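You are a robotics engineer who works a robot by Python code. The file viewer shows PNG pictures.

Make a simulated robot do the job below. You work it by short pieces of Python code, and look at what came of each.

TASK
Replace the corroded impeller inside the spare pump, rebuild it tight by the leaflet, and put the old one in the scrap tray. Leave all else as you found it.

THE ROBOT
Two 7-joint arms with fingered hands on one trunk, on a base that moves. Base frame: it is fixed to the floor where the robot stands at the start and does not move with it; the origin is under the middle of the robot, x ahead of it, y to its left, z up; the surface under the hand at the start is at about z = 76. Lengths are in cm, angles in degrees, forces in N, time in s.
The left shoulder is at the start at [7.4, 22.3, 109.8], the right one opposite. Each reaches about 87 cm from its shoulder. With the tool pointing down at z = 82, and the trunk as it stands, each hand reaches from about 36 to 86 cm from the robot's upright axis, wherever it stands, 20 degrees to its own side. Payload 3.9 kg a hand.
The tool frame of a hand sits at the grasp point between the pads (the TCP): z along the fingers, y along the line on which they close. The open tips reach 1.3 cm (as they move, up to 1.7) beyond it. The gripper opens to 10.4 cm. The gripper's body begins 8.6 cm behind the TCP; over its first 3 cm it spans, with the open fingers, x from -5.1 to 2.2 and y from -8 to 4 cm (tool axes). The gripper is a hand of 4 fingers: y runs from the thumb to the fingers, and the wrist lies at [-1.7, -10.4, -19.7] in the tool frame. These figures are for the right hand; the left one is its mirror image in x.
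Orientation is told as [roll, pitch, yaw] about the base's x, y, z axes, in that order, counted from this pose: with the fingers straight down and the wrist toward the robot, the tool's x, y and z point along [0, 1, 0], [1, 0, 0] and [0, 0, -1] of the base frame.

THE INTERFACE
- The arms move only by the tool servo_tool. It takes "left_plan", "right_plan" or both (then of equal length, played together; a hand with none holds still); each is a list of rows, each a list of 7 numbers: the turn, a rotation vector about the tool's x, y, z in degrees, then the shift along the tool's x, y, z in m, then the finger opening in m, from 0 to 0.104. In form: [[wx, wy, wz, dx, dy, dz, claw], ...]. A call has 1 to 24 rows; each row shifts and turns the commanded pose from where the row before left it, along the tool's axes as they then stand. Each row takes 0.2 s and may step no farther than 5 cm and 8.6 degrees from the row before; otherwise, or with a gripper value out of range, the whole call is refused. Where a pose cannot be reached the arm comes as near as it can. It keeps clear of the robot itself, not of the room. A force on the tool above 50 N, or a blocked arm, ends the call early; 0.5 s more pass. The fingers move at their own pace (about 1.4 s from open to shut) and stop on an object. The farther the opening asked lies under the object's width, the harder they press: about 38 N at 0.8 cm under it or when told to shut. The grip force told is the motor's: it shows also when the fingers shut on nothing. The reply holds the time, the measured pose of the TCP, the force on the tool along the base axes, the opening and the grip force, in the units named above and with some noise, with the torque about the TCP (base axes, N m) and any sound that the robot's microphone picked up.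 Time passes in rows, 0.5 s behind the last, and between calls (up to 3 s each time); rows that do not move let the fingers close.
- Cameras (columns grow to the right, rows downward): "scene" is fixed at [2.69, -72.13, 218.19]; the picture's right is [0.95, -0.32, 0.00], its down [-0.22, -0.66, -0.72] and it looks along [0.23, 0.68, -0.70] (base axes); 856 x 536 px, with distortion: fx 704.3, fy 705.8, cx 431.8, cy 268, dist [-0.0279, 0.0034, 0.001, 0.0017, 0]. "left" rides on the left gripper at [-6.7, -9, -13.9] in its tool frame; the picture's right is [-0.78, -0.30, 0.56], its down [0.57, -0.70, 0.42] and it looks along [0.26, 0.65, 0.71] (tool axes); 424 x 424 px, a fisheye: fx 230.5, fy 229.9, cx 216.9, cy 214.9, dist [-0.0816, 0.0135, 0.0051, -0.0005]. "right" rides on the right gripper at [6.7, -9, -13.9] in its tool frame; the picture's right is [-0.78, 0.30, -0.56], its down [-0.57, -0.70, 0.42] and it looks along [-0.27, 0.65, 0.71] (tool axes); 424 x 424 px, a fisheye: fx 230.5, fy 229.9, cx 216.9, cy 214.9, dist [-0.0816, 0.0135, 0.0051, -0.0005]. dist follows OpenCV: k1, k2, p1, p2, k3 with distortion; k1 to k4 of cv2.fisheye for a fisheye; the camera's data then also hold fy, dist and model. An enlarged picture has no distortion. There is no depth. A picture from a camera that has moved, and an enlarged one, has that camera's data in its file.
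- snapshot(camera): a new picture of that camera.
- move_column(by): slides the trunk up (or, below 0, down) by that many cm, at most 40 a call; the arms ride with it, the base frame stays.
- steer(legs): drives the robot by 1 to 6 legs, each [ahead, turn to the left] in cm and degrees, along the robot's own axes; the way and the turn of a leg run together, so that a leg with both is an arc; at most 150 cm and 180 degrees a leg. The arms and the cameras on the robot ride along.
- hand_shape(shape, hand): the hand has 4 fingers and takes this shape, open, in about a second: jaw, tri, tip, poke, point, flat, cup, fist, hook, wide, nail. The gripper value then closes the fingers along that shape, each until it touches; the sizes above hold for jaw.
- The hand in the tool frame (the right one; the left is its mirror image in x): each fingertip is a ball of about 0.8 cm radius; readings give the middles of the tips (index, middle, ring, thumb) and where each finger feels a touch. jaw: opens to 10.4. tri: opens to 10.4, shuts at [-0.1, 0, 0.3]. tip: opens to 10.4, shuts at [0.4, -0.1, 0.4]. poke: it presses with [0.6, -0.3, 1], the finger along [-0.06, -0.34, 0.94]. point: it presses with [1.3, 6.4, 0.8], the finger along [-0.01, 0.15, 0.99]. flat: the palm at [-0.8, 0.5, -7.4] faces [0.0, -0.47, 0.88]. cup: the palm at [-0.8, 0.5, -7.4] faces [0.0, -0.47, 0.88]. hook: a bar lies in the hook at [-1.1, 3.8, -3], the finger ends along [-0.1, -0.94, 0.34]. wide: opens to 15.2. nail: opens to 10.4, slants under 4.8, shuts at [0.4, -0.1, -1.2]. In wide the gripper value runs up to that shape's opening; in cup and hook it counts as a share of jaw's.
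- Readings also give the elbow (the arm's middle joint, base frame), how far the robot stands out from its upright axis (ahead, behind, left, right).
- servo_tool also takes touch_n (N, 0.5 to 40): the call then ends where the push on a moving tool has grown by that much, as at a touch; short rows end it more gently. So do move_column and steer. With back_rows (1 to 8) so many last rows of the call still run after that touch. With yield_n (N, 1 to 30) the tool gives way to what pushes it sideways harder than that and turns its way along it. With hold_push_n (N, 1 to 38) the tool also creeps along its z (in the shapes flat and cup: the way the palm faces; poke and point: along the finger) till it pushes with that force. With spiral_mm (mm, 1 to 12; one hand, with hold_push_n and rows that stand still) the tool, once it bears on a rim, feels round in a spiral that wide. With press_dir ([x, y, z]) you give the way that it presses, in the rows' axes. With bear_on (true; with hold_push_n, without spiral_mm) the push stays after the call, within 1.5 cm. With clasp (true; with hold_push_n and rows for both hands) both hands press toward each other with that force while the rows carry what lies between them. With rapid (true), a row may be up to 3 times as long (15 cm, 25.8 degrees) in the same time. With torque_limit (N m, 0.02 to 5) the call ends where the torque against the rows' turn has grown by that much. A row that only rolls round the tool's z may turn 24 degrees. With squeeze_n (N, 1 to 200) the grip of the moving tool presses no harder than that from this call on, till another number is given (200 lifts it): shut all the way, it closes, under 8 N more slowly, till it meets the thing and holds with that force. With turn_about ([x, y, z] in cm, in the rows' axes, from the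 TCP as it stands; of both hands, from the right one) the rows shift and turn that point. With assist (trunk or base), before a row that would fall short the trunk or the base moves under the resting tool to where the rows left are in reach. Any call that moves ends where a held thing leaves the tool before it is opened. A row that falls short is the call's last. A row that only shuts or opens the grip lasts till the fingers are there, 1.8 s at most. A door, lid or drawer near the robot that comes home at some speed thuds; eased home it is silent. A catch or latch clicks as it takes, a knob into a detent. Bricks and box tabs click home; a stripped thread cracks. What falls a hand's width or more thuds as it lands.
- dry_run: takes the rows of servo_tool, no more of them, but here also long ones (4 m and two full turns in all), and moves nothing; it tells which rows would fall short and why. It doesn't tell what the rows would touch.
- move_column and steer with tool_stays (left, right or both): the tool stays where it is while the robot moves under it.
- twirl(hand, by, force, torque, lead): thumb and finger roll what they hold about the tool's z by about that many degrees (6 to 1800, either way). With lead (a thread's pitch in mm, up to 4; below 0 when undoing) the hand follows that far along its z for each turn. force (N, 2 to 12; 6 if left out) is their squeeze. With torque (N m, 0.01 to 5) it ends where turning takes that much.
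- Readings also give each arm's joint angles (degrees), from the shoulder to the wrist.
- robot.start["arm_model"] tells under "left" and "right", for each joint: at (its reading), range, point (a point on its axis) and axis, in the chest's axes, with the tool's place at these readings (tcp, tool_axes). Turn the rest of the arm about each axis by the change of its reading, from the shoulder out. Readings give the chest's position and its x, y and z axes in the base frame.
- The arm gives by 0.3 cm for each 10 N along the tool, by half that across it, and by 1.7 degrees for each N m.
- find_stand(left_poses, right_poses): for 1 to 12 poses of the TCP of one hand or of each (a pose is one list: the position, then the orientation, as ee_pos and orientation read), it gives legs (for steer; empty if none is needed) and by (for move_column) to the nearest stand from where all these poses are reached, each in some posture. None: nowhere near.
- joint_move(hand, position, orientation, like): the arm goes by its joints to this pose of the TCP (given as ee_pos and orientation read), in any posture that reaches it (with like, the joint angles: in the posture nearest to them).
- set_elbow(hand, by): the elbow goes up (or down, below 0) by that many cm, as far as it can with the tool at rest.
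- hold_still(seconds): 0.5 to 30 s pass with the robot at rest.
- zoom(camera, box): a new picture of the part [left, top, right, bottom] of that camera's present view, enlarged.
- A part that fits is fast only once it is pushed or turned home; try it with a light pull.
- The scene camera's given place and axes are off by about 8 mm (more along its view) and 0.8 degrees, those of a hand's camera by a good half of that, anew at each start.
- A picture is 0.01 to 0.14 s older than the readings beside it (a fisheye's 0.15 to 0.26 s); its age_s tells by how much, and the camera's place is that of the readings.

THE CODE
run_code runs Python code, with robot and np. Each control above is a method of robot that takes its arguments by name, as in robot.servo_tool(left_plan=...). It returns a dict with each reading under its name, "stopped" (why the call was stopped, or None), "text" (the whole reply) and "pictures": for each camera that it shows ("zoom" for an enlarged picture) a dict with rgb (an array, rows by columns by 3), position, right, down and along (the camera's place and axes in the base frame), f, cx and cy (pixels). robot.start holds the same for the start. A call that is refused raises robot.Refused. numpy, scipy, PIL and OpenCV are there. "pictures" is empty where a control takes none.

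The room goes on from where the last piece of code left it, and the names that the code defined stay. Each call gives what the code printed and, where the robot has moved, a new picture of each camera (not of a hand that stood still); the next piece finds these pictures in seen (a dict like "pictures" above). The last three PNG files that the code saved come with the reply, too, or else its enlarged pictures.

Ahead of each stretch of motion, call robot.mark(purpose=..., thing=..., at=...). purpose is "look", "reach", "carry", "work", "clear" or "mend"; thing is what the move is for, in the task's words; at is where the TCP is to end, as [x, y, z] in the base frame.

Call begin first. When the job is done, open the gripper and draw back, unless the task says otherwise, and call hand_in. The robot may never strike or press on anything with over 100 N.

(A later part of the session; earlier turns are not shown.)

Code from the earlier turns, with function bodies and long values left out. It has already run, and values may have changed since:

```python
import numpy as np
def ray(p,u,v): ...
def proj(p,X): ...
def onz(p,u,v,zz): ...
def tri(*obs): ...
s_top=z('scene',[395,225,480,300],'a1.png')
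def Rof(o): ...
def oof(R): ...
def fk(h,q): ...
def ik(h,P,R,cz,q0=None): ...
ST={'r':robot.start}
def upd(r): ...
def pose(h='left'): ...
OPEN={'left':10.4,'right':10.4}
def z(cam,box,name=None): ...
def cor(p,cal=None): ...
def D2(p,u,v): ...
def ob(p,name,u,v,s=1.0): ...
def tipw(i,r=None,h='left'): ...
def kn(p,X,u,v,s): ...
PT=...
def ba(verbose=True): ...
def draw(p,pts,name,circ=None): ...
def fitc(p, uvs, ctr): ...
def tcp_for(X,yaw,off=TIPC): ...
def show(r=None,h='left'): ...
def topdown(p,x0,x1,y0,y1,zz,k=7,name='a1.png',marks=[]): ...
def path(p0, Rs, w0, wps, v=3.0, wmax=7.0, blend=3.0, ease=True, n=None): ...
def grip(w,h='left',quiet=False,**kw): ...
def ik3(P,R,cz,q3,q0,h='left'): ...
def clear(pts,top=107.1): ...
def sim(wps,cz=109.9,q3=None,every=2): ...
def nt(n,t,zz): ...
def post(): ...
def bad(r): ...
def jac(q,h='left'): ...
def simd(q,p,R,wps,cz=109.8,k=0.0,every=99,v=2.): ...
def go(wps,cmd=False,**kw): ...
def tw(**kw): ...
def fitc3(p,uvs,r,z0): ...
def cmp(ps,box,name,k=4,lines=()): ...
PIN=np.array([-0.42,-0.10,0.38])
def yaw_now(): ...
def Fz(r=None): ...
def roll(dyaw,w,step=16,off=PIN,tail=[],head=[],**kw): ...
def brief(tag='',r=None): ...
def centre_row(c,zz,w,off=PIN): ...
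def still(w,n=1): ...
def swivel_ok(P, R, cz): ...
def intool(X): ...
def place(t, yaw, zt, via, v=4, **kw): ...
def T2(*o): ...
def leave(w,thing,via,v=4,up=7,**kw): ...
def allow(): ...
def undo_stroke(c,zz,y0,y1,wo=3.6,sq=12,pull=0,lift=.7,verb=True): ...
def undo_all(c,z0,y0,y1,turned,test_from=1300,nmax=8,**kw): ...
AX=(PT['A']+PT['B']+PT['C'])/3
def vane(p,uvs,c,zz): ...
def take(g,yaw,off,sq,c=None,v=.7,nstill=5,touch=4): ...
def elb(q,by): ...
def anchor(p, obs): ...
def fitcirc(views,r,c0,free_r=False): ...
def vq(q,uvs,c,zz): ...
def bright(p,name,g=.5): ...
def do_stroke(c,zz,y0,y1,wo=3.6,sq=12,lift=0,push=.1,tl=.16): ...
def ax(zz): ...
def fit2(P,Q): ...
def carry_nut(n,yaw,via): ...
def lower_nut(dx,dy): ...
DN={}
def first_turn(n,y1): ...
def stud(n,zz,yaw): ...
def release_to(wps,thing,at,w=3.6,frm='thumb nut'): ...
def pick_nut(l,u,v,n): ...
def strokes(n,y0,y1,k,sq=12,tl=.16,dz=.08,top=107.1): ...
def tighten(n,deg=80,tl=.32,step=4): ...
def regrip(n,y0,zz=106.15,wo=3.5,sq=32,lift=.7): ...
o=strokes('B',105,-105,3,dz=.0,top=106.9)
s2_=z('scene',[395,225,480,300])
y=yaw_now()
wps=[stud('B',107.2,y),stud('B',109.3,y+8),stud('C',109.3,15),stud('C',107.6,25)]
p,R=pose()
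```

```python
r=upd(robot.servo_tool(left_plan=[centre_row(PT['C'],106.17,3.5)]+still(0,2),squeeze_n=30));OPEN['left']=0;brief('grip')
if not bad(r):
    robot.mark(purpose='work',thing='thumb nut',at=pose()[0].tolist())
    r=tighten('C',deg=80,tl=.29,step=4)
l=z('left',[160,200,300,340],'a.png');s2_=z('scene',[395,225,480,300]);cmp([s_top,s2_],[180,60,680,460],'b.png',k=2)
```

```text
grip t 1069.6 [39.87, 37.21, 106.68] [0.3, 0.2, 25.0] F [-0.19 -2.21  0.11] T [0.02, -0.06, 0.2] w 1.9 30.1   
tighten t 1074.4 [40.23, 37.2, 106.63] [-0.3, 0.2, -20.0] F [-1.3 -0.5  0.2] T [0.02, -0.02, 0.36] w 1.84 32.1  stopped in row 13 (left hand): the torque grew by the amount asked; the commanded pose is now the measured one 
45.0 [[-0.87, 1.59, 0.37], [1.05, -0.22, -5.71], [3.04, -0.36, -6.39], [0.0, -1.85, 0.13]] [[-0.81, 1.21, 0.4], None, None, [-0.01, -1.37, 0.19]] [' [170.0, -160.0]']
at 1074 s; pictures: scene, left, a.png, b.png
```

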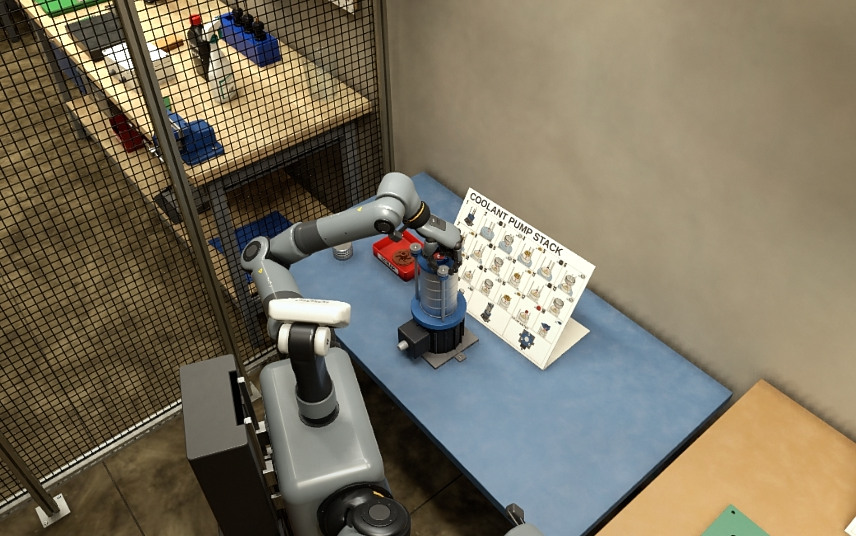

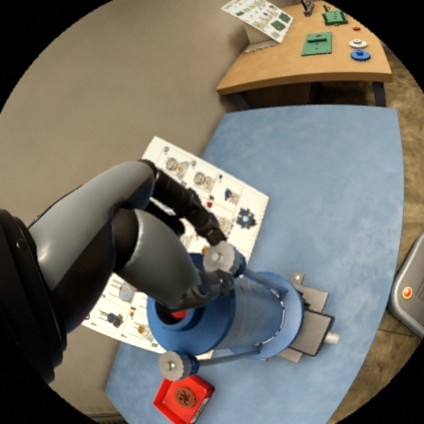

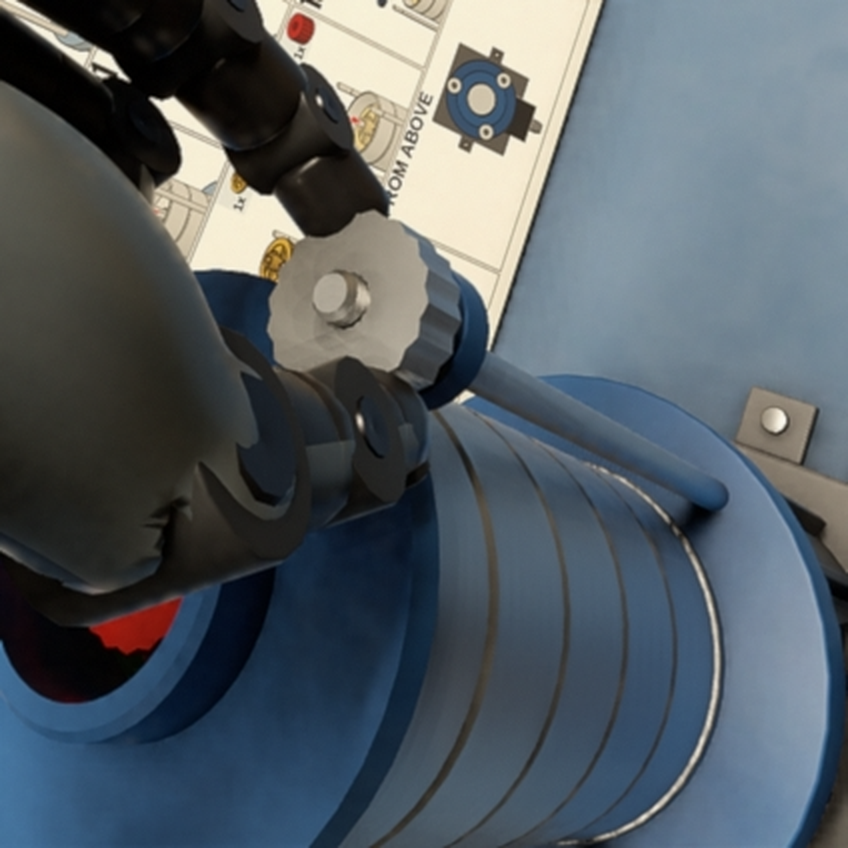

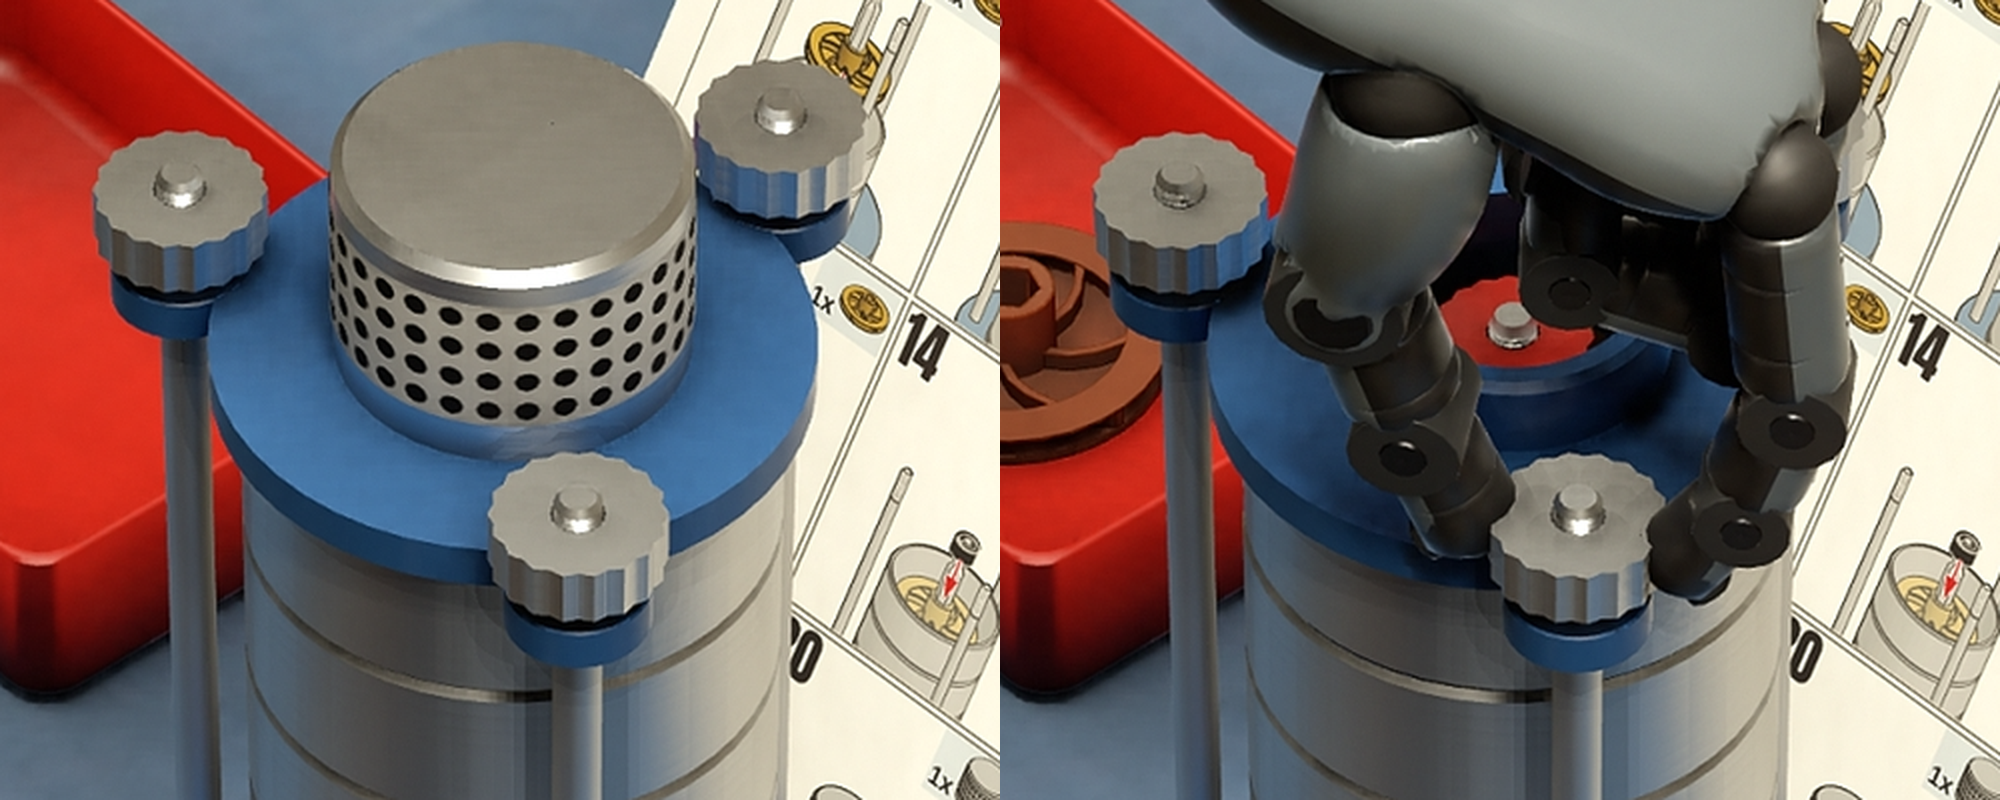

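```python
y=yaw_now();SX=np.array([24.25,82.35])
g=tcp_for(np.r_[SX,78.65],40,PIN)
wps=[stud('C',107.4,y),stud('C',111.5,y+8),(np.array([33,54,111.5]),12,4.5),(np.array([27,72,97.]),34,7),(g+[0,0,10],40,8.2),(g+[0,0,4.5],40,8.2)]
r=release_to(wps,'strainer',g,w=3.5)
lS=z('left',[150,190,310,350],'a.png');s2_=z('scene',[395,225,480,300]);cmp([s_top,s2_],[180,60,680,460],'b.png',k=2);sS=z('scene',[315,222,375,272],'c.png')
```

```text
hover t 1080.4 [24.17, 82.66, 83.66] [0.2, -0.1, 39.9] F [ 0.3  0.2 -0.7] T [0.01, 0.01, -0.01] w 8.09 0.1   
   q [-29.4, 56.8, 51.3, 78.0, 62.2, -64.5, -5.6] el [-2.7, 47.31, 98.31] chest 110.36
at 1080 s; pictures: scene, left, a.png, b.png, c.png
```

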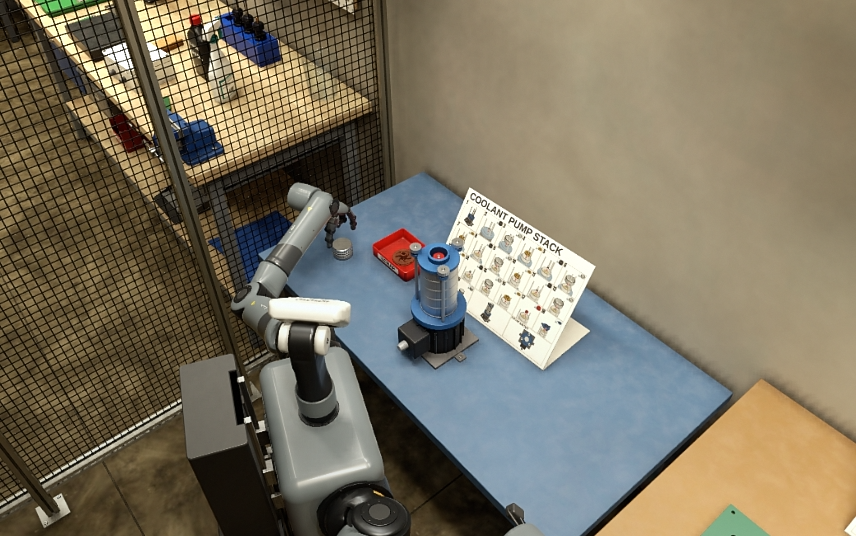

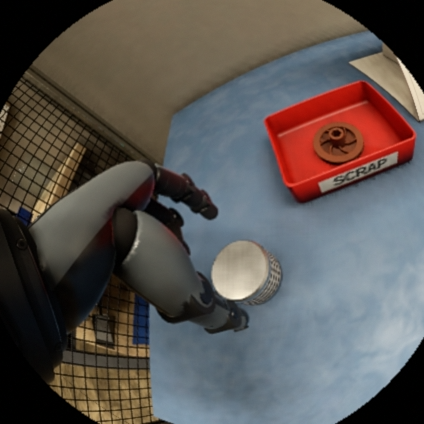

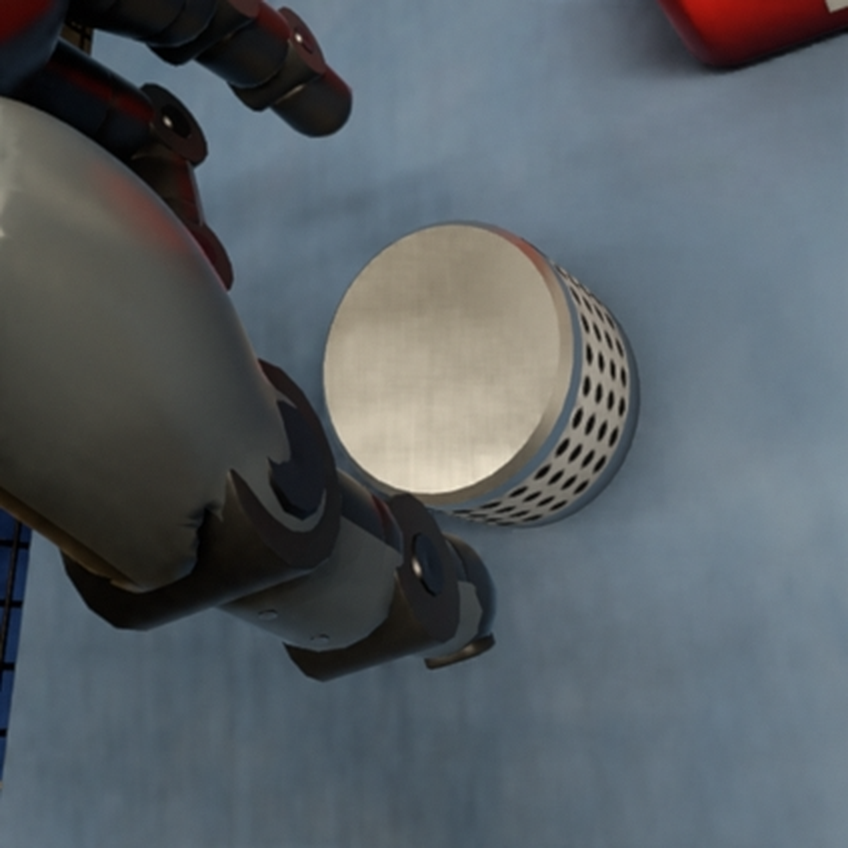

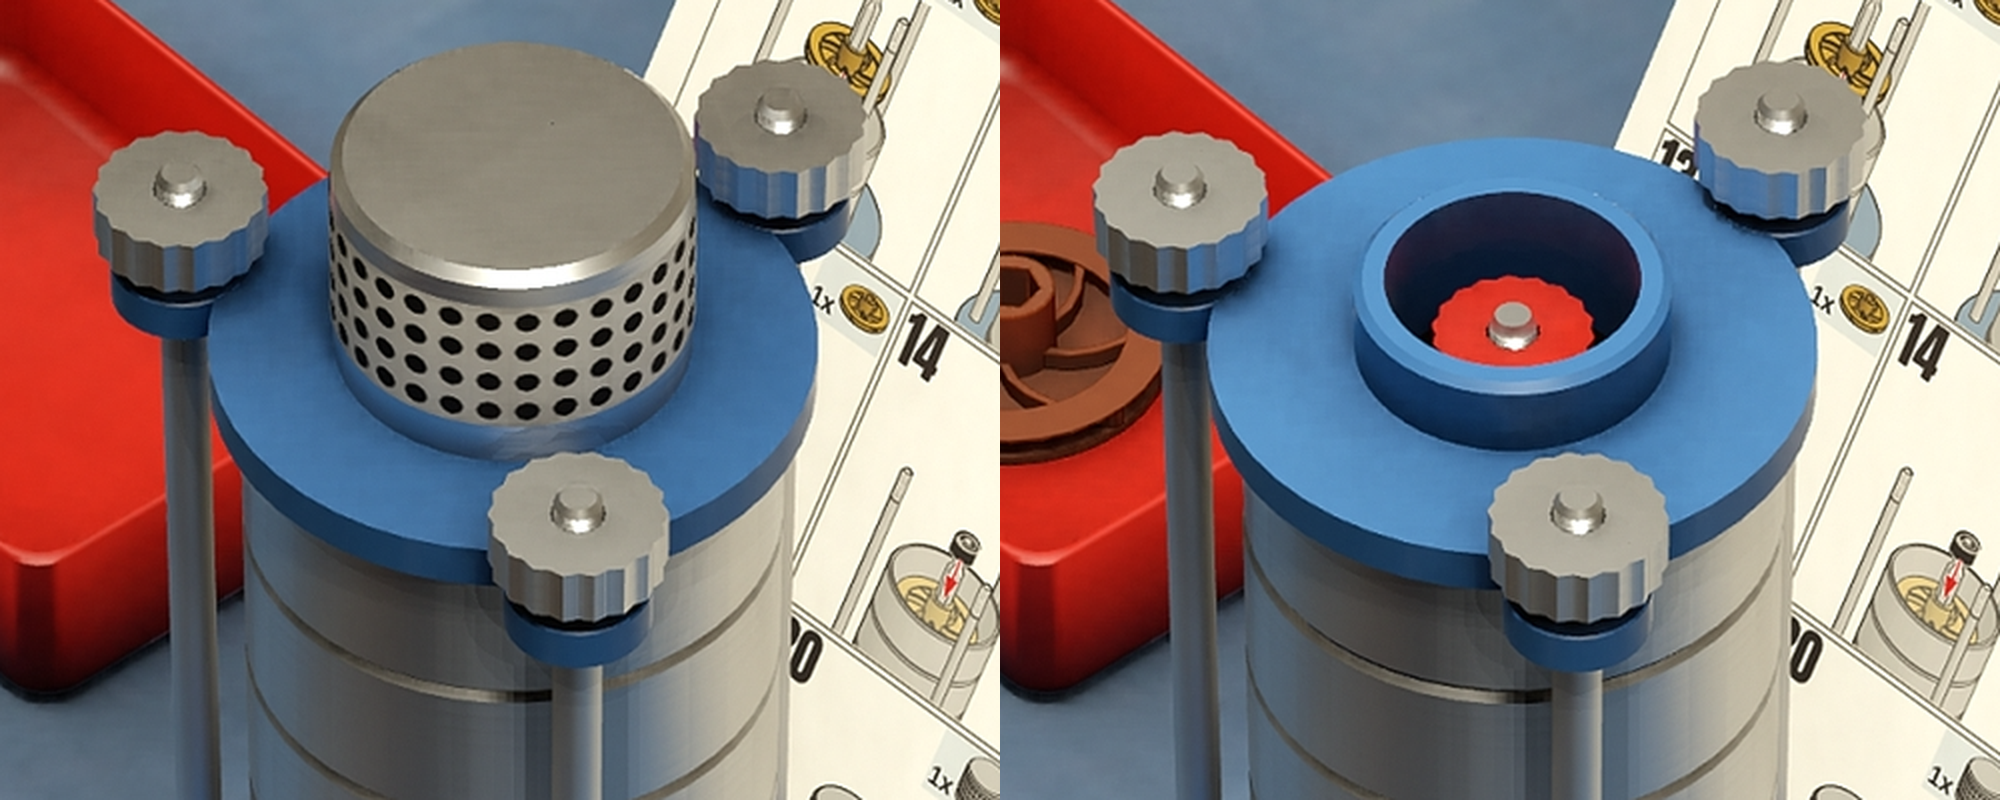

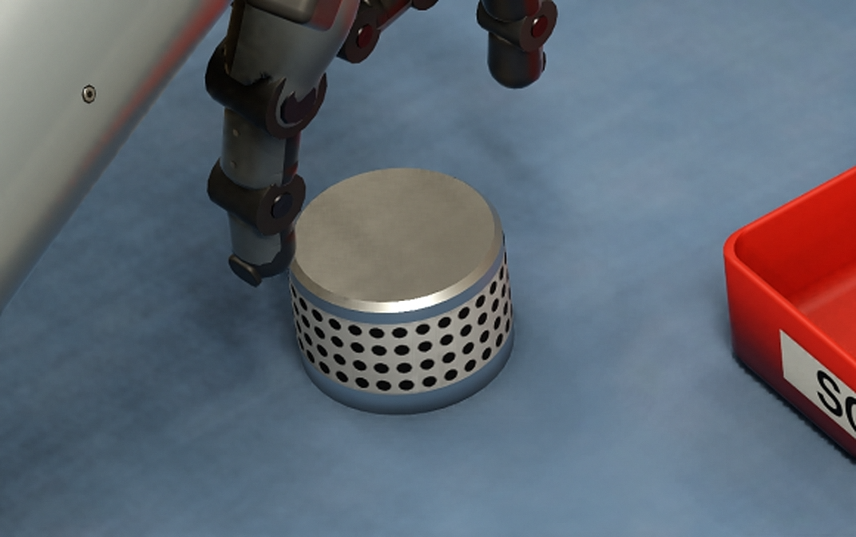

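```python
def circ(p,pts,zz):
    P=np.array([onz(p,*D2(p,u,v),zz)[:2] for u,v in pts]);A=np.c_[2*P,np.ones(len(P))];x=np.linalg.lstsq(A,(P**2).sum(1),rcond=None)[0]
    r=np.sqrt(x[2]+x[0]**2+x[1]**2);return x[:2],r,np.std(np.linalg.norm(P-x[:2],axis=1))
pts=[(324,375),(340,310),(380,255),(420,230),(460,224),(510,240),(545,280),(560,335),(553,395),(525,445),(480,483),(430,493),(380,480),(340,440)]
for zz in (80.0,80.15,80.3): print(zz,circ(cor(lS),pts,zz),onz(cor(sS),395,235,zz))
print(ST['r']['left_fingertips'])
```

```text
80.0 (array([24.45, 82.78]), np.float64(2.7992181093842547), np.float64(0.02098120497650144)) [24.22 82.53 80.  ]
80.15 (array([24.43, 82.69]), np.float64(2.7753796673089464), np.float64(0.020802526781399572)) [24.2  82.36 80.15]
80.3 (array([24.4, 82.6]), np.float64(2.751541225237371), np.float64(0.0206238485863073)) [24.18 82.19 80.3 ]
[[-1.06, 4.76, 0.37], [1.15, -0.31, -4.59], [2.94, -0.78, -5.43], [-0.03, -5.0, 0.27]]
at 1080 s; pictures: none, as the robot has not moved
```

```python
SP=np.array([-.5,-.1,.36])
g=tcp_for(np.array([24.4,82.56,78.6]),40,SP)
print(take(g,40,SP,14,nstill=3))
l=z('left',[130,170,310,350],'a.png');sS=z('scene',[315,222,375,272],'c.png')
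```

```text
down t 1082.7 [24.01, 82.99, 78.88] [0.2, -0.1, 39.9] F [-0.4 -0.5 -0.1] T [0.02, -0.01, 0.01] w 8.09 0.0   
    [[-1.06, 4.76, 0.37], [1.15, -0.31, -4.59], [2.94, -0.78, -5.43], [-0.03, -5.0, 0.27]] None
grip t 1084.0 [24.27, 83.14, 78.87] [-0.5, 0.2, 39.9] F [ 0.05  0.01 -0.11] T [-0.06, -0.03, -0.02] w 5.97 12.8   
    [[-1.0, 3.39, 0.42], [1.15, -0.31, -4.59], [2.94, -0.78, -5.43], [-0.01, -4.0, 0.28]] [[-0.98, 2.63, 0.43], None, None, [0.13, -3.28, 0.31]]
True
at 1084 s; pictures: scene, left, a.png, c.png
```

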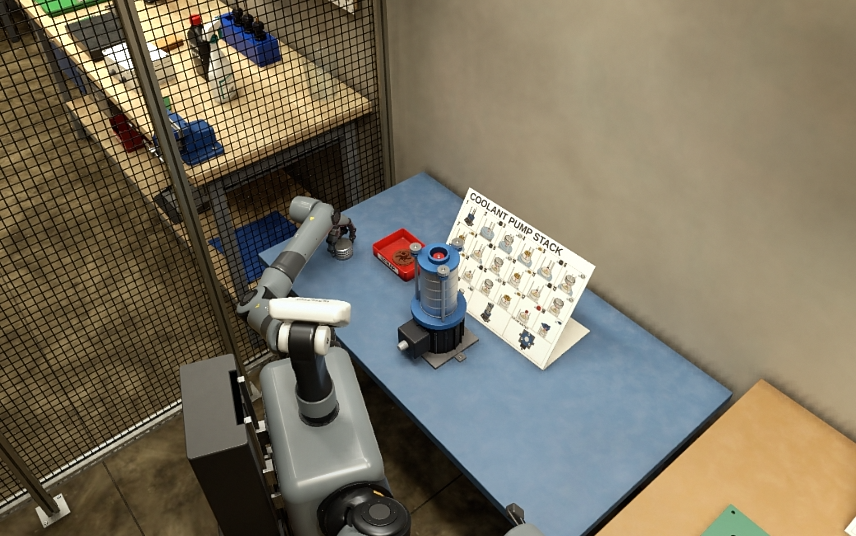

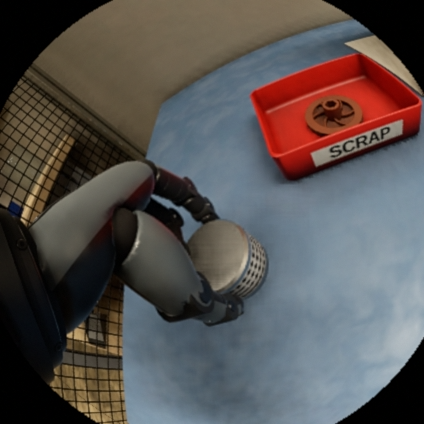

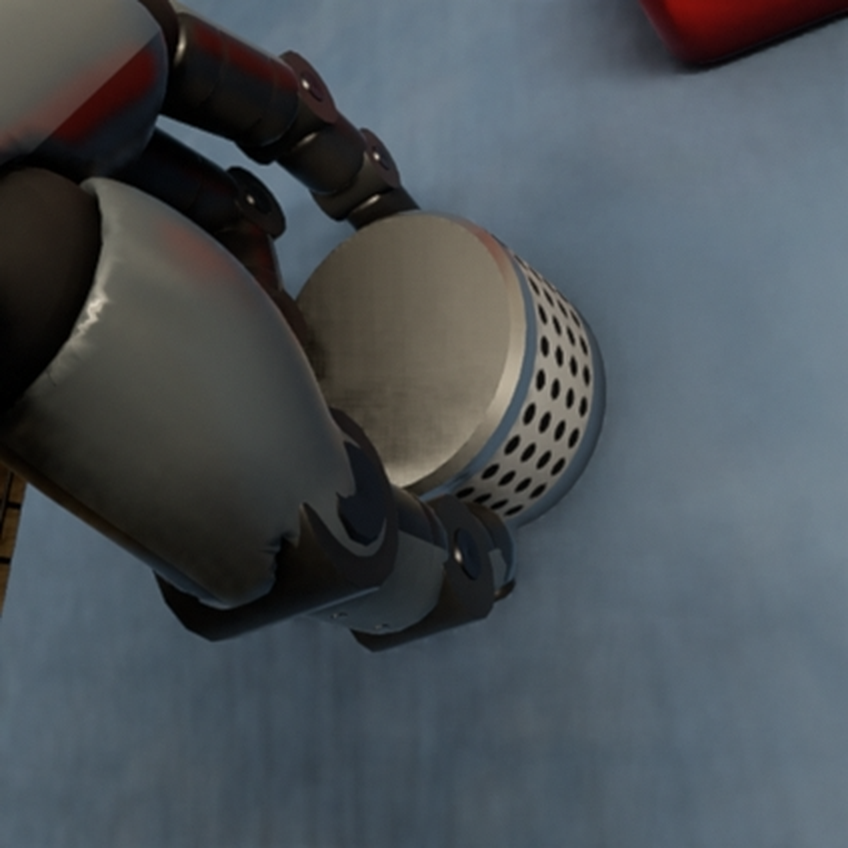

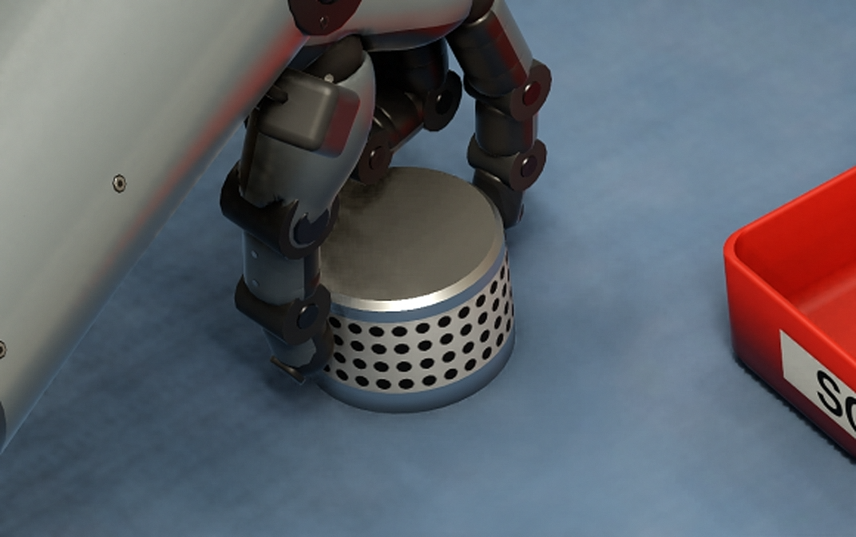

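```python
p,R=pose();t=tcp_for(np.r_[AX[:2]+[0,-.04],110.15],0,np.array([-.5,-.2,0]))
robot.mark(purpose='carry',thing='strainer',at=[float(t[0]),float(t[1]),108.0])
r=go([(p+[0,0,8],40,None),(np.array([28,70,100.]),28,None),(np.array([33,56,113.5]),12,None),(t+[0,0,3.2],0,None),(t,0,None)],v=3.6,blend=4,still=1,quiet=True);brief('hover');post();print(t,r['left_fingertips'])
l=z('left',[150,150,350,350],'a.png');s=z('scene',[395,215,480,290],'b.png')
```

```text
hover t 1088.7 [40.96, 43.01, 110.31] [0.5, 0.1, 0.4] F [-0.9 -0.1 -0.9] T [0.0, 0.03, -0.01] w 5.24 14.0   
   q [-30.0, 82.8, 65.1, 127.8, 92.9, -88.3, 25.7] el [2.26, 51.34, 110.01] chest 110.05
[ 41.    43.01 110.15] [[-0.98, 3.22, 0.45], [1.13, -0.15, -5.7], [3.0, -0.49, -6.38], [0.11, -3.77, 0.27]]
at 1089 s; pictures: scene, left, a.png, b.png
```

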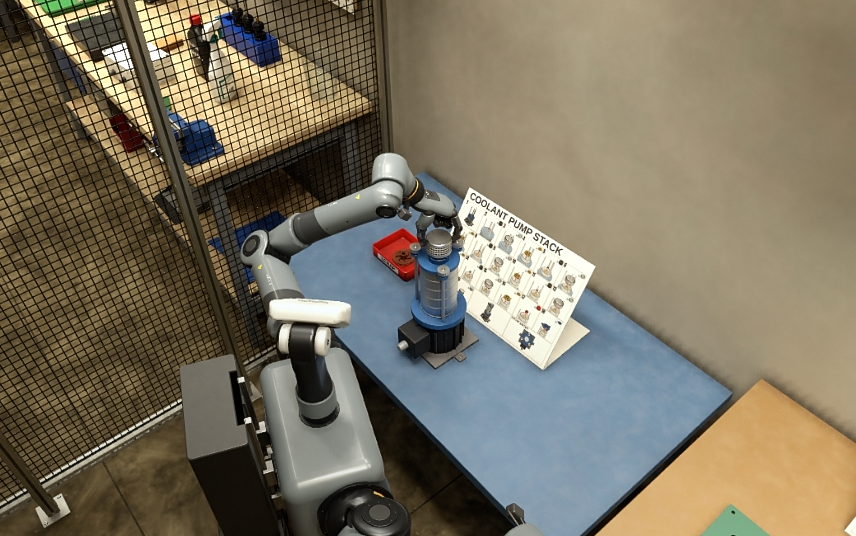

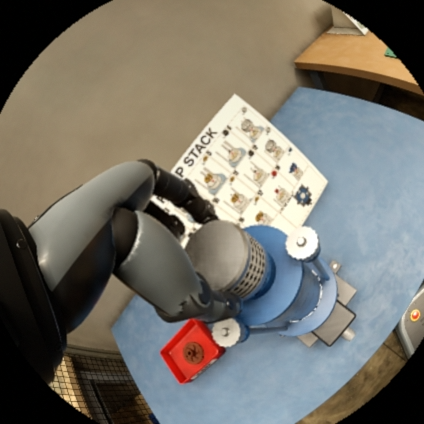

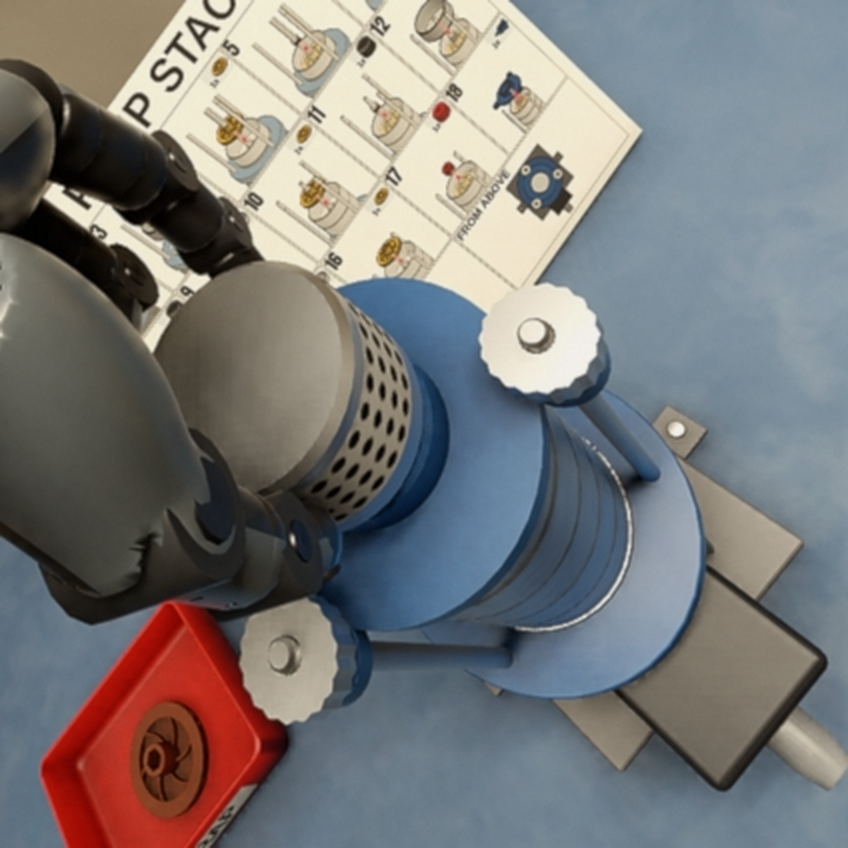

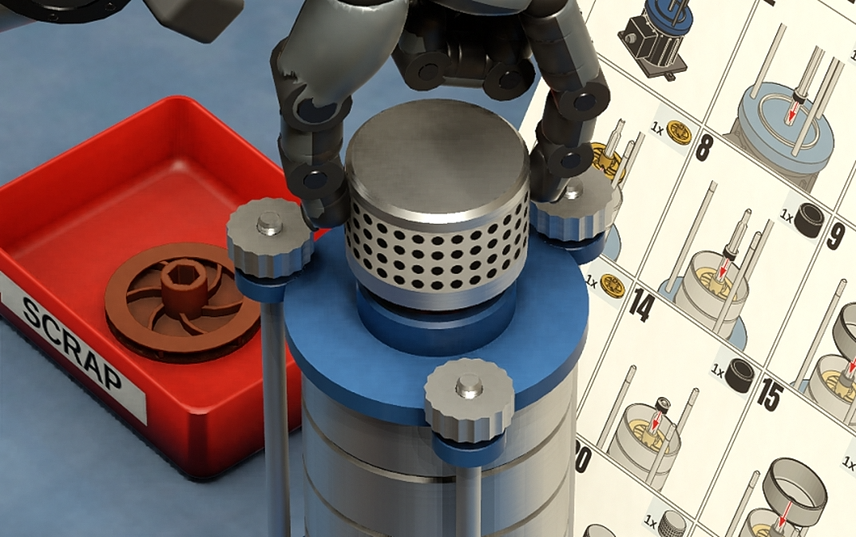

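```python
q,t=anchor(l,[('C',534,331),('A',279,654)]);print(t)
l2=z('left',[175,205,295,325],'a.png');s2=z('scene',[415,222,463,270],'b.png')
q2=cor(l2);q2['position']=q2['position']+t
```

```text
[ 0.09  0.11 -0.07]
at 1089 s; pictures: a.png, b.png
```

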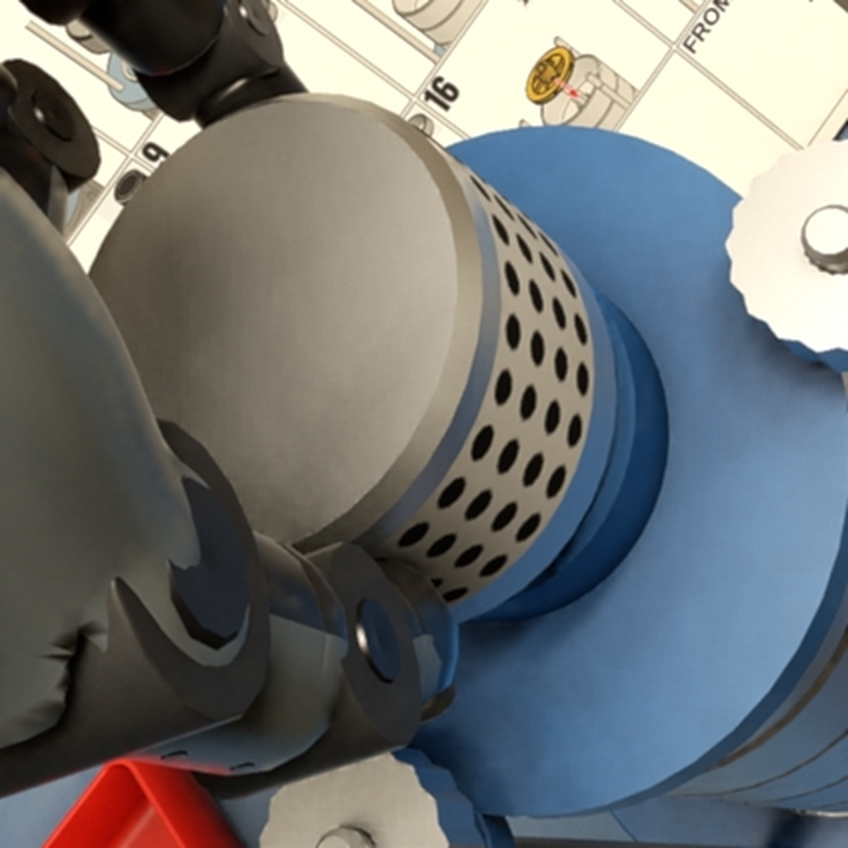

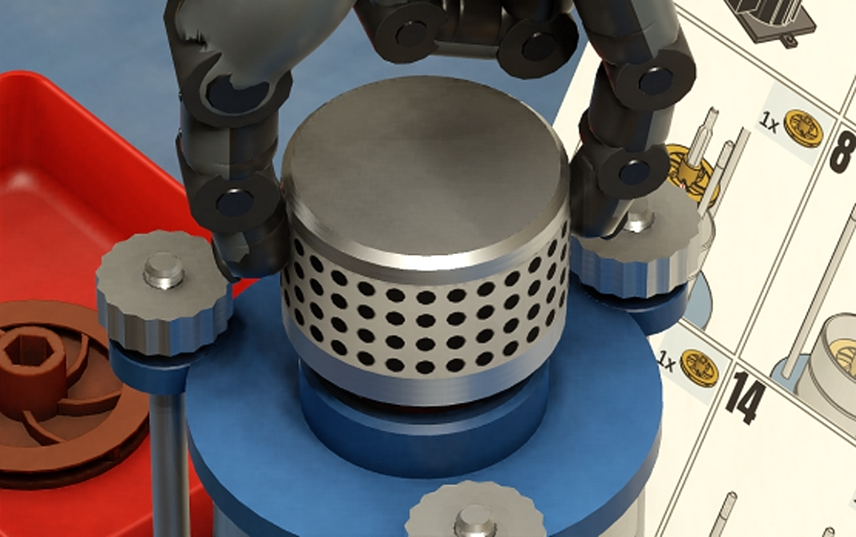

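```python
cs=cor(s2)
top=fitcirc([(q2,[(95,262),(140,190),(200,133),(290,96),(370,117),(430,175),(456,260),(450,345),(415,430),(360,500),(300,541)]),(cs,[(291,165),(320,107),(427,75),(520,100),(560,165),(530,226),(427,256),(330,229)])],2.72,np.r_[AX[:2],111.6],free_r=True)
bot=fitcirc([(q2,[(600,305),(616,380),(607,460),(575,530),(530,585),(480,617)]),(cs,[(286,325),(310,366),(360,394),(425,405),(490,394),(540,364),(563,322)])],2.93,np.r_[AX[:2],107.5])
nk=fitcirc([(q2,[(640,335),(668,410),(660,485),(630,555),(580,600),(520,620)]),(cs,[(303,405),(330,448),(375,471),(425,478),(480,470),(522,445),(547,405)])],2.55,np.r_[AX[:2],105.2],free_r=True)
```

```text
centre [ 40.89  42.72 111.4 ] off axis [0.09 0.17] lean deg [ 0.87 -0.33] r 2.79 res 0.077
centre [ 40.8   42.61 107.37] off axis [0.01 0.06] lean deg [1.45 3.47] r 2.93 res 0.077
centre [ 40.76  42.45 105.21] off axis [-0.04 -0.1 ] lean deg [1.18 2.22] r 2.61 res 0.085
at 1089 s; pictures: none, as the robot has not moved
```

```python
p,R=pose();a=p+[-.05,-.14,-.25]
r=go([(a,0,None),(np.r_[a[:2],107.9],0,None)],v=.25,blend=.1,ease=False,touch_n=5,quiet=True);brief('down');print(r['left_fingertips']);print(r['text'][-300:])
s2_=z('scene',[395,225,480,300]);cmp([s_top,s2_],[180,60,680,460],'b.png',k=2,lines=[81,193,289]);l=z('left',[175,205,295,325],'a.png')
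```

```text
t 1091.4 pos [41.08, 42.86, 107.93] ori [-0.3, -0.1, -0.2] F [-0.2, 1.6, -0.1] T [-0.02, 0.04, -0.01] w 5.23 gf 14.2 stop stopped in row 10 (left hand): the force on the tool changed by as much as was asked; the commanded pose now lies on the row's line, as far along as the tool got
   > left_touch: [[-0.96, 2.78, 0.43], -, -, [0.06, -3.12, 0.34]]
   > heard: snap
   > stopped in row 10 (left hand): the force on the tool changed by as much as was asked; the commanded pose now lies on the row's line, as far along as the tool got
down t 1091.4 [41.08, 42.86, 107.93] [-0.3, -0.1, -0.2] F [-0.2  1.6 -0.1] T [-0.02, 0.04, -0.01] w 5.23 14.2 snap stopped in row 10 (left hand): the force on the tool changed by as much as was asked; the commanded pose now lies on the row's line, as far along as the tool got ['heard: snap']
[[-0.98, 3.22, 0.45], [1.13, -0.15, -5.7], [3.0, -0.49, -6.38], [-0.03, -3.65, 0.2]]
.7]
chest position: [0.02, -0.04, 110.19]
chest axes: [[1.0, 0.0002, 0.0001], [-0.0002, 1.0, -0.0003], [-0.0001, 0.0003, 1.0]]
heard: snap
stopped in row 10 (left hand): the force on the tool changed by as much as was asked; the commanded pose now lies on the row's line, as far along as the tool got
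at 1091 s; pictures: scene, left, b.png, a.png
```

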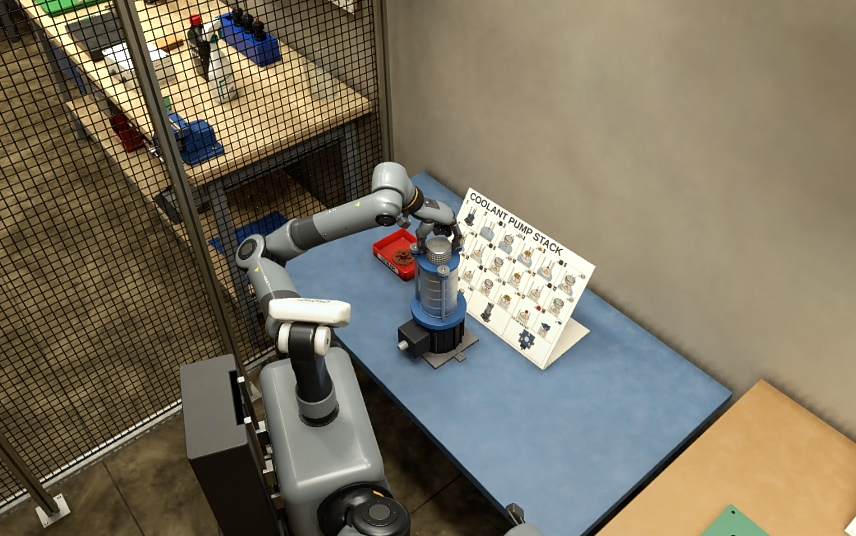

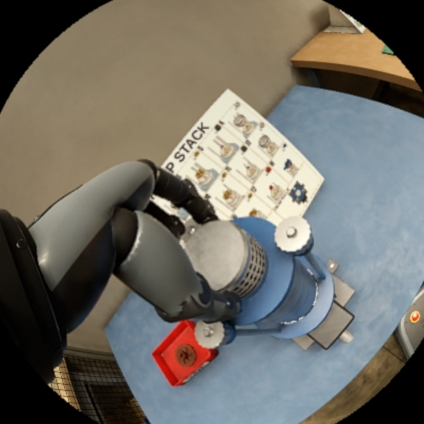

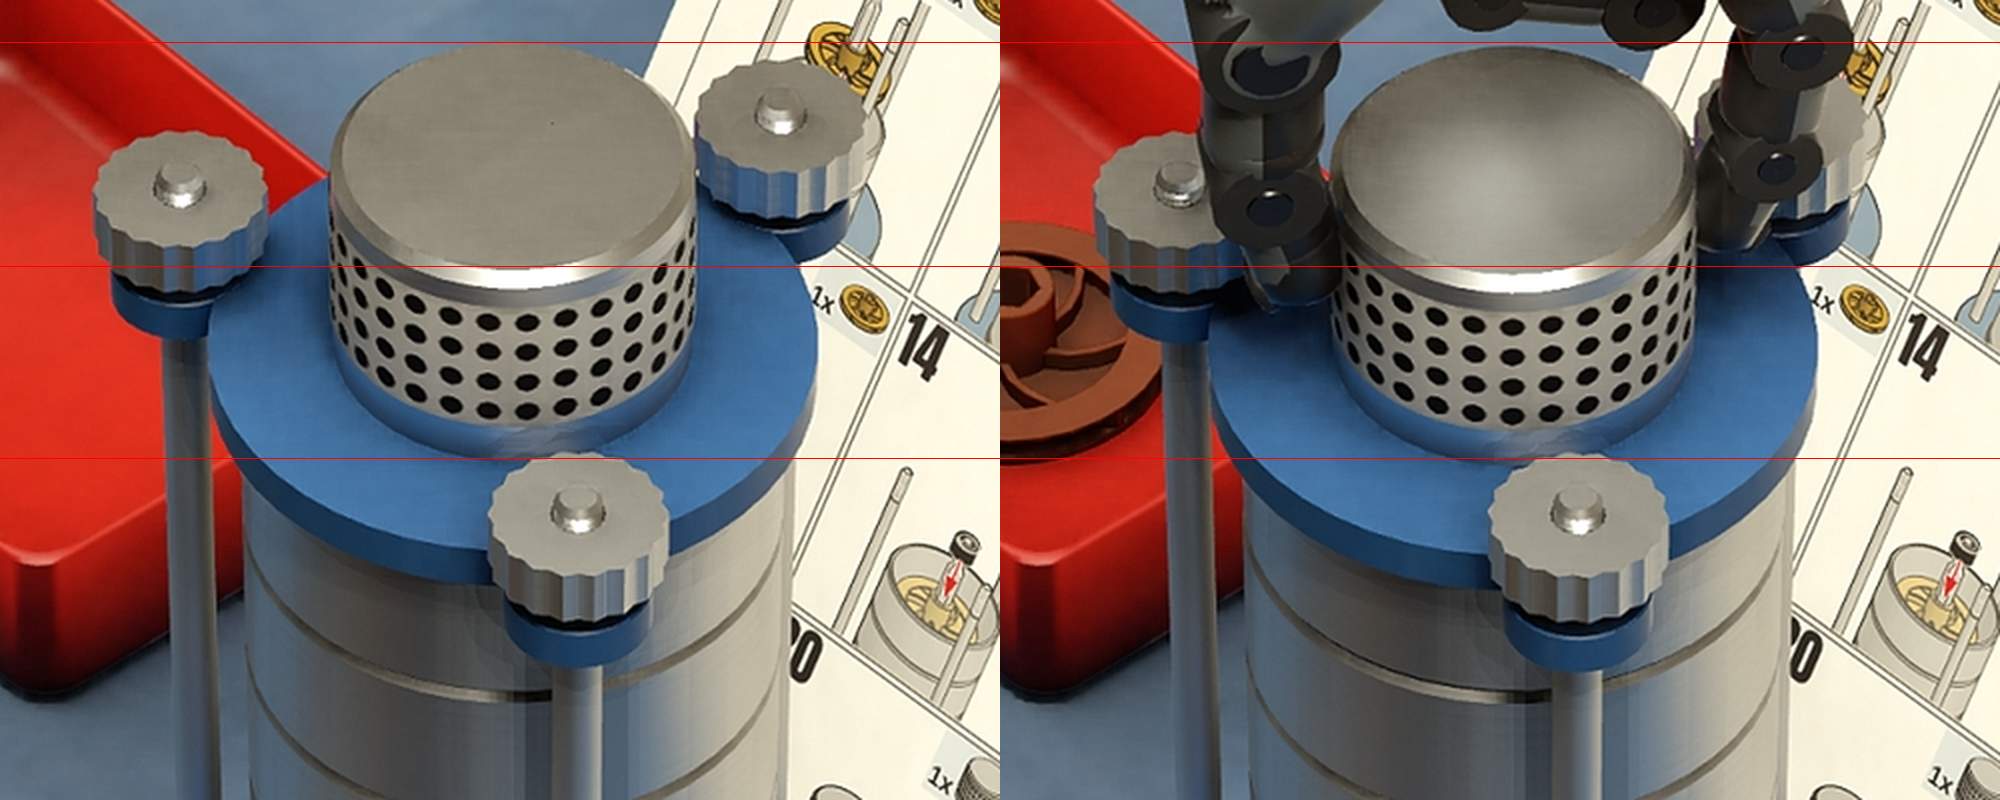

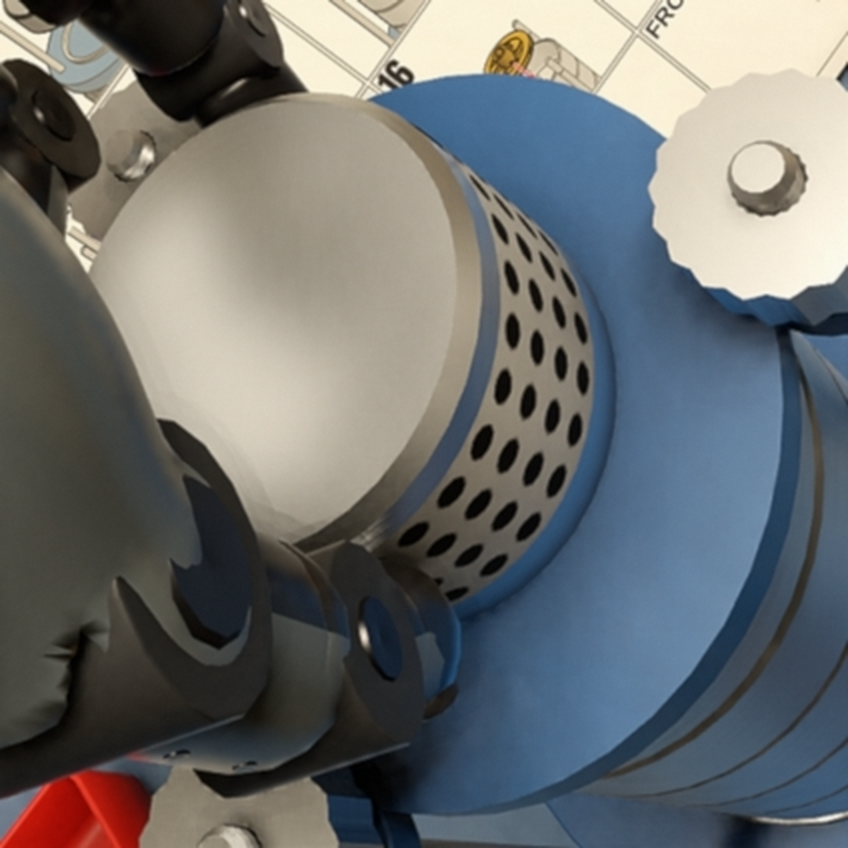

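```python
robot.mark(purpose='work',thing='strainer',at=pose()[0].tolist())
r=upd(robot.servo_tool(left_plan=[[0,0,0,0,0,-.0004,0]]*2+still(0,3),touch_n=3));brief('pull')
s3_=z('scene',[395,225,480,300]);cmp([s2_,s3_],[300,60,560,320],'b.png',k=3,lines=[83,196,289])
```

```text
pull t 1092.5 [41.09, 42.85, 107.94] [-0.3, 0.0, -0.2] F [-1.83  2.43 -1.48] T [0.03, -0.03, 0.0] w 5.23 14.1
at 1093 s; pictures: scene, b.png
```

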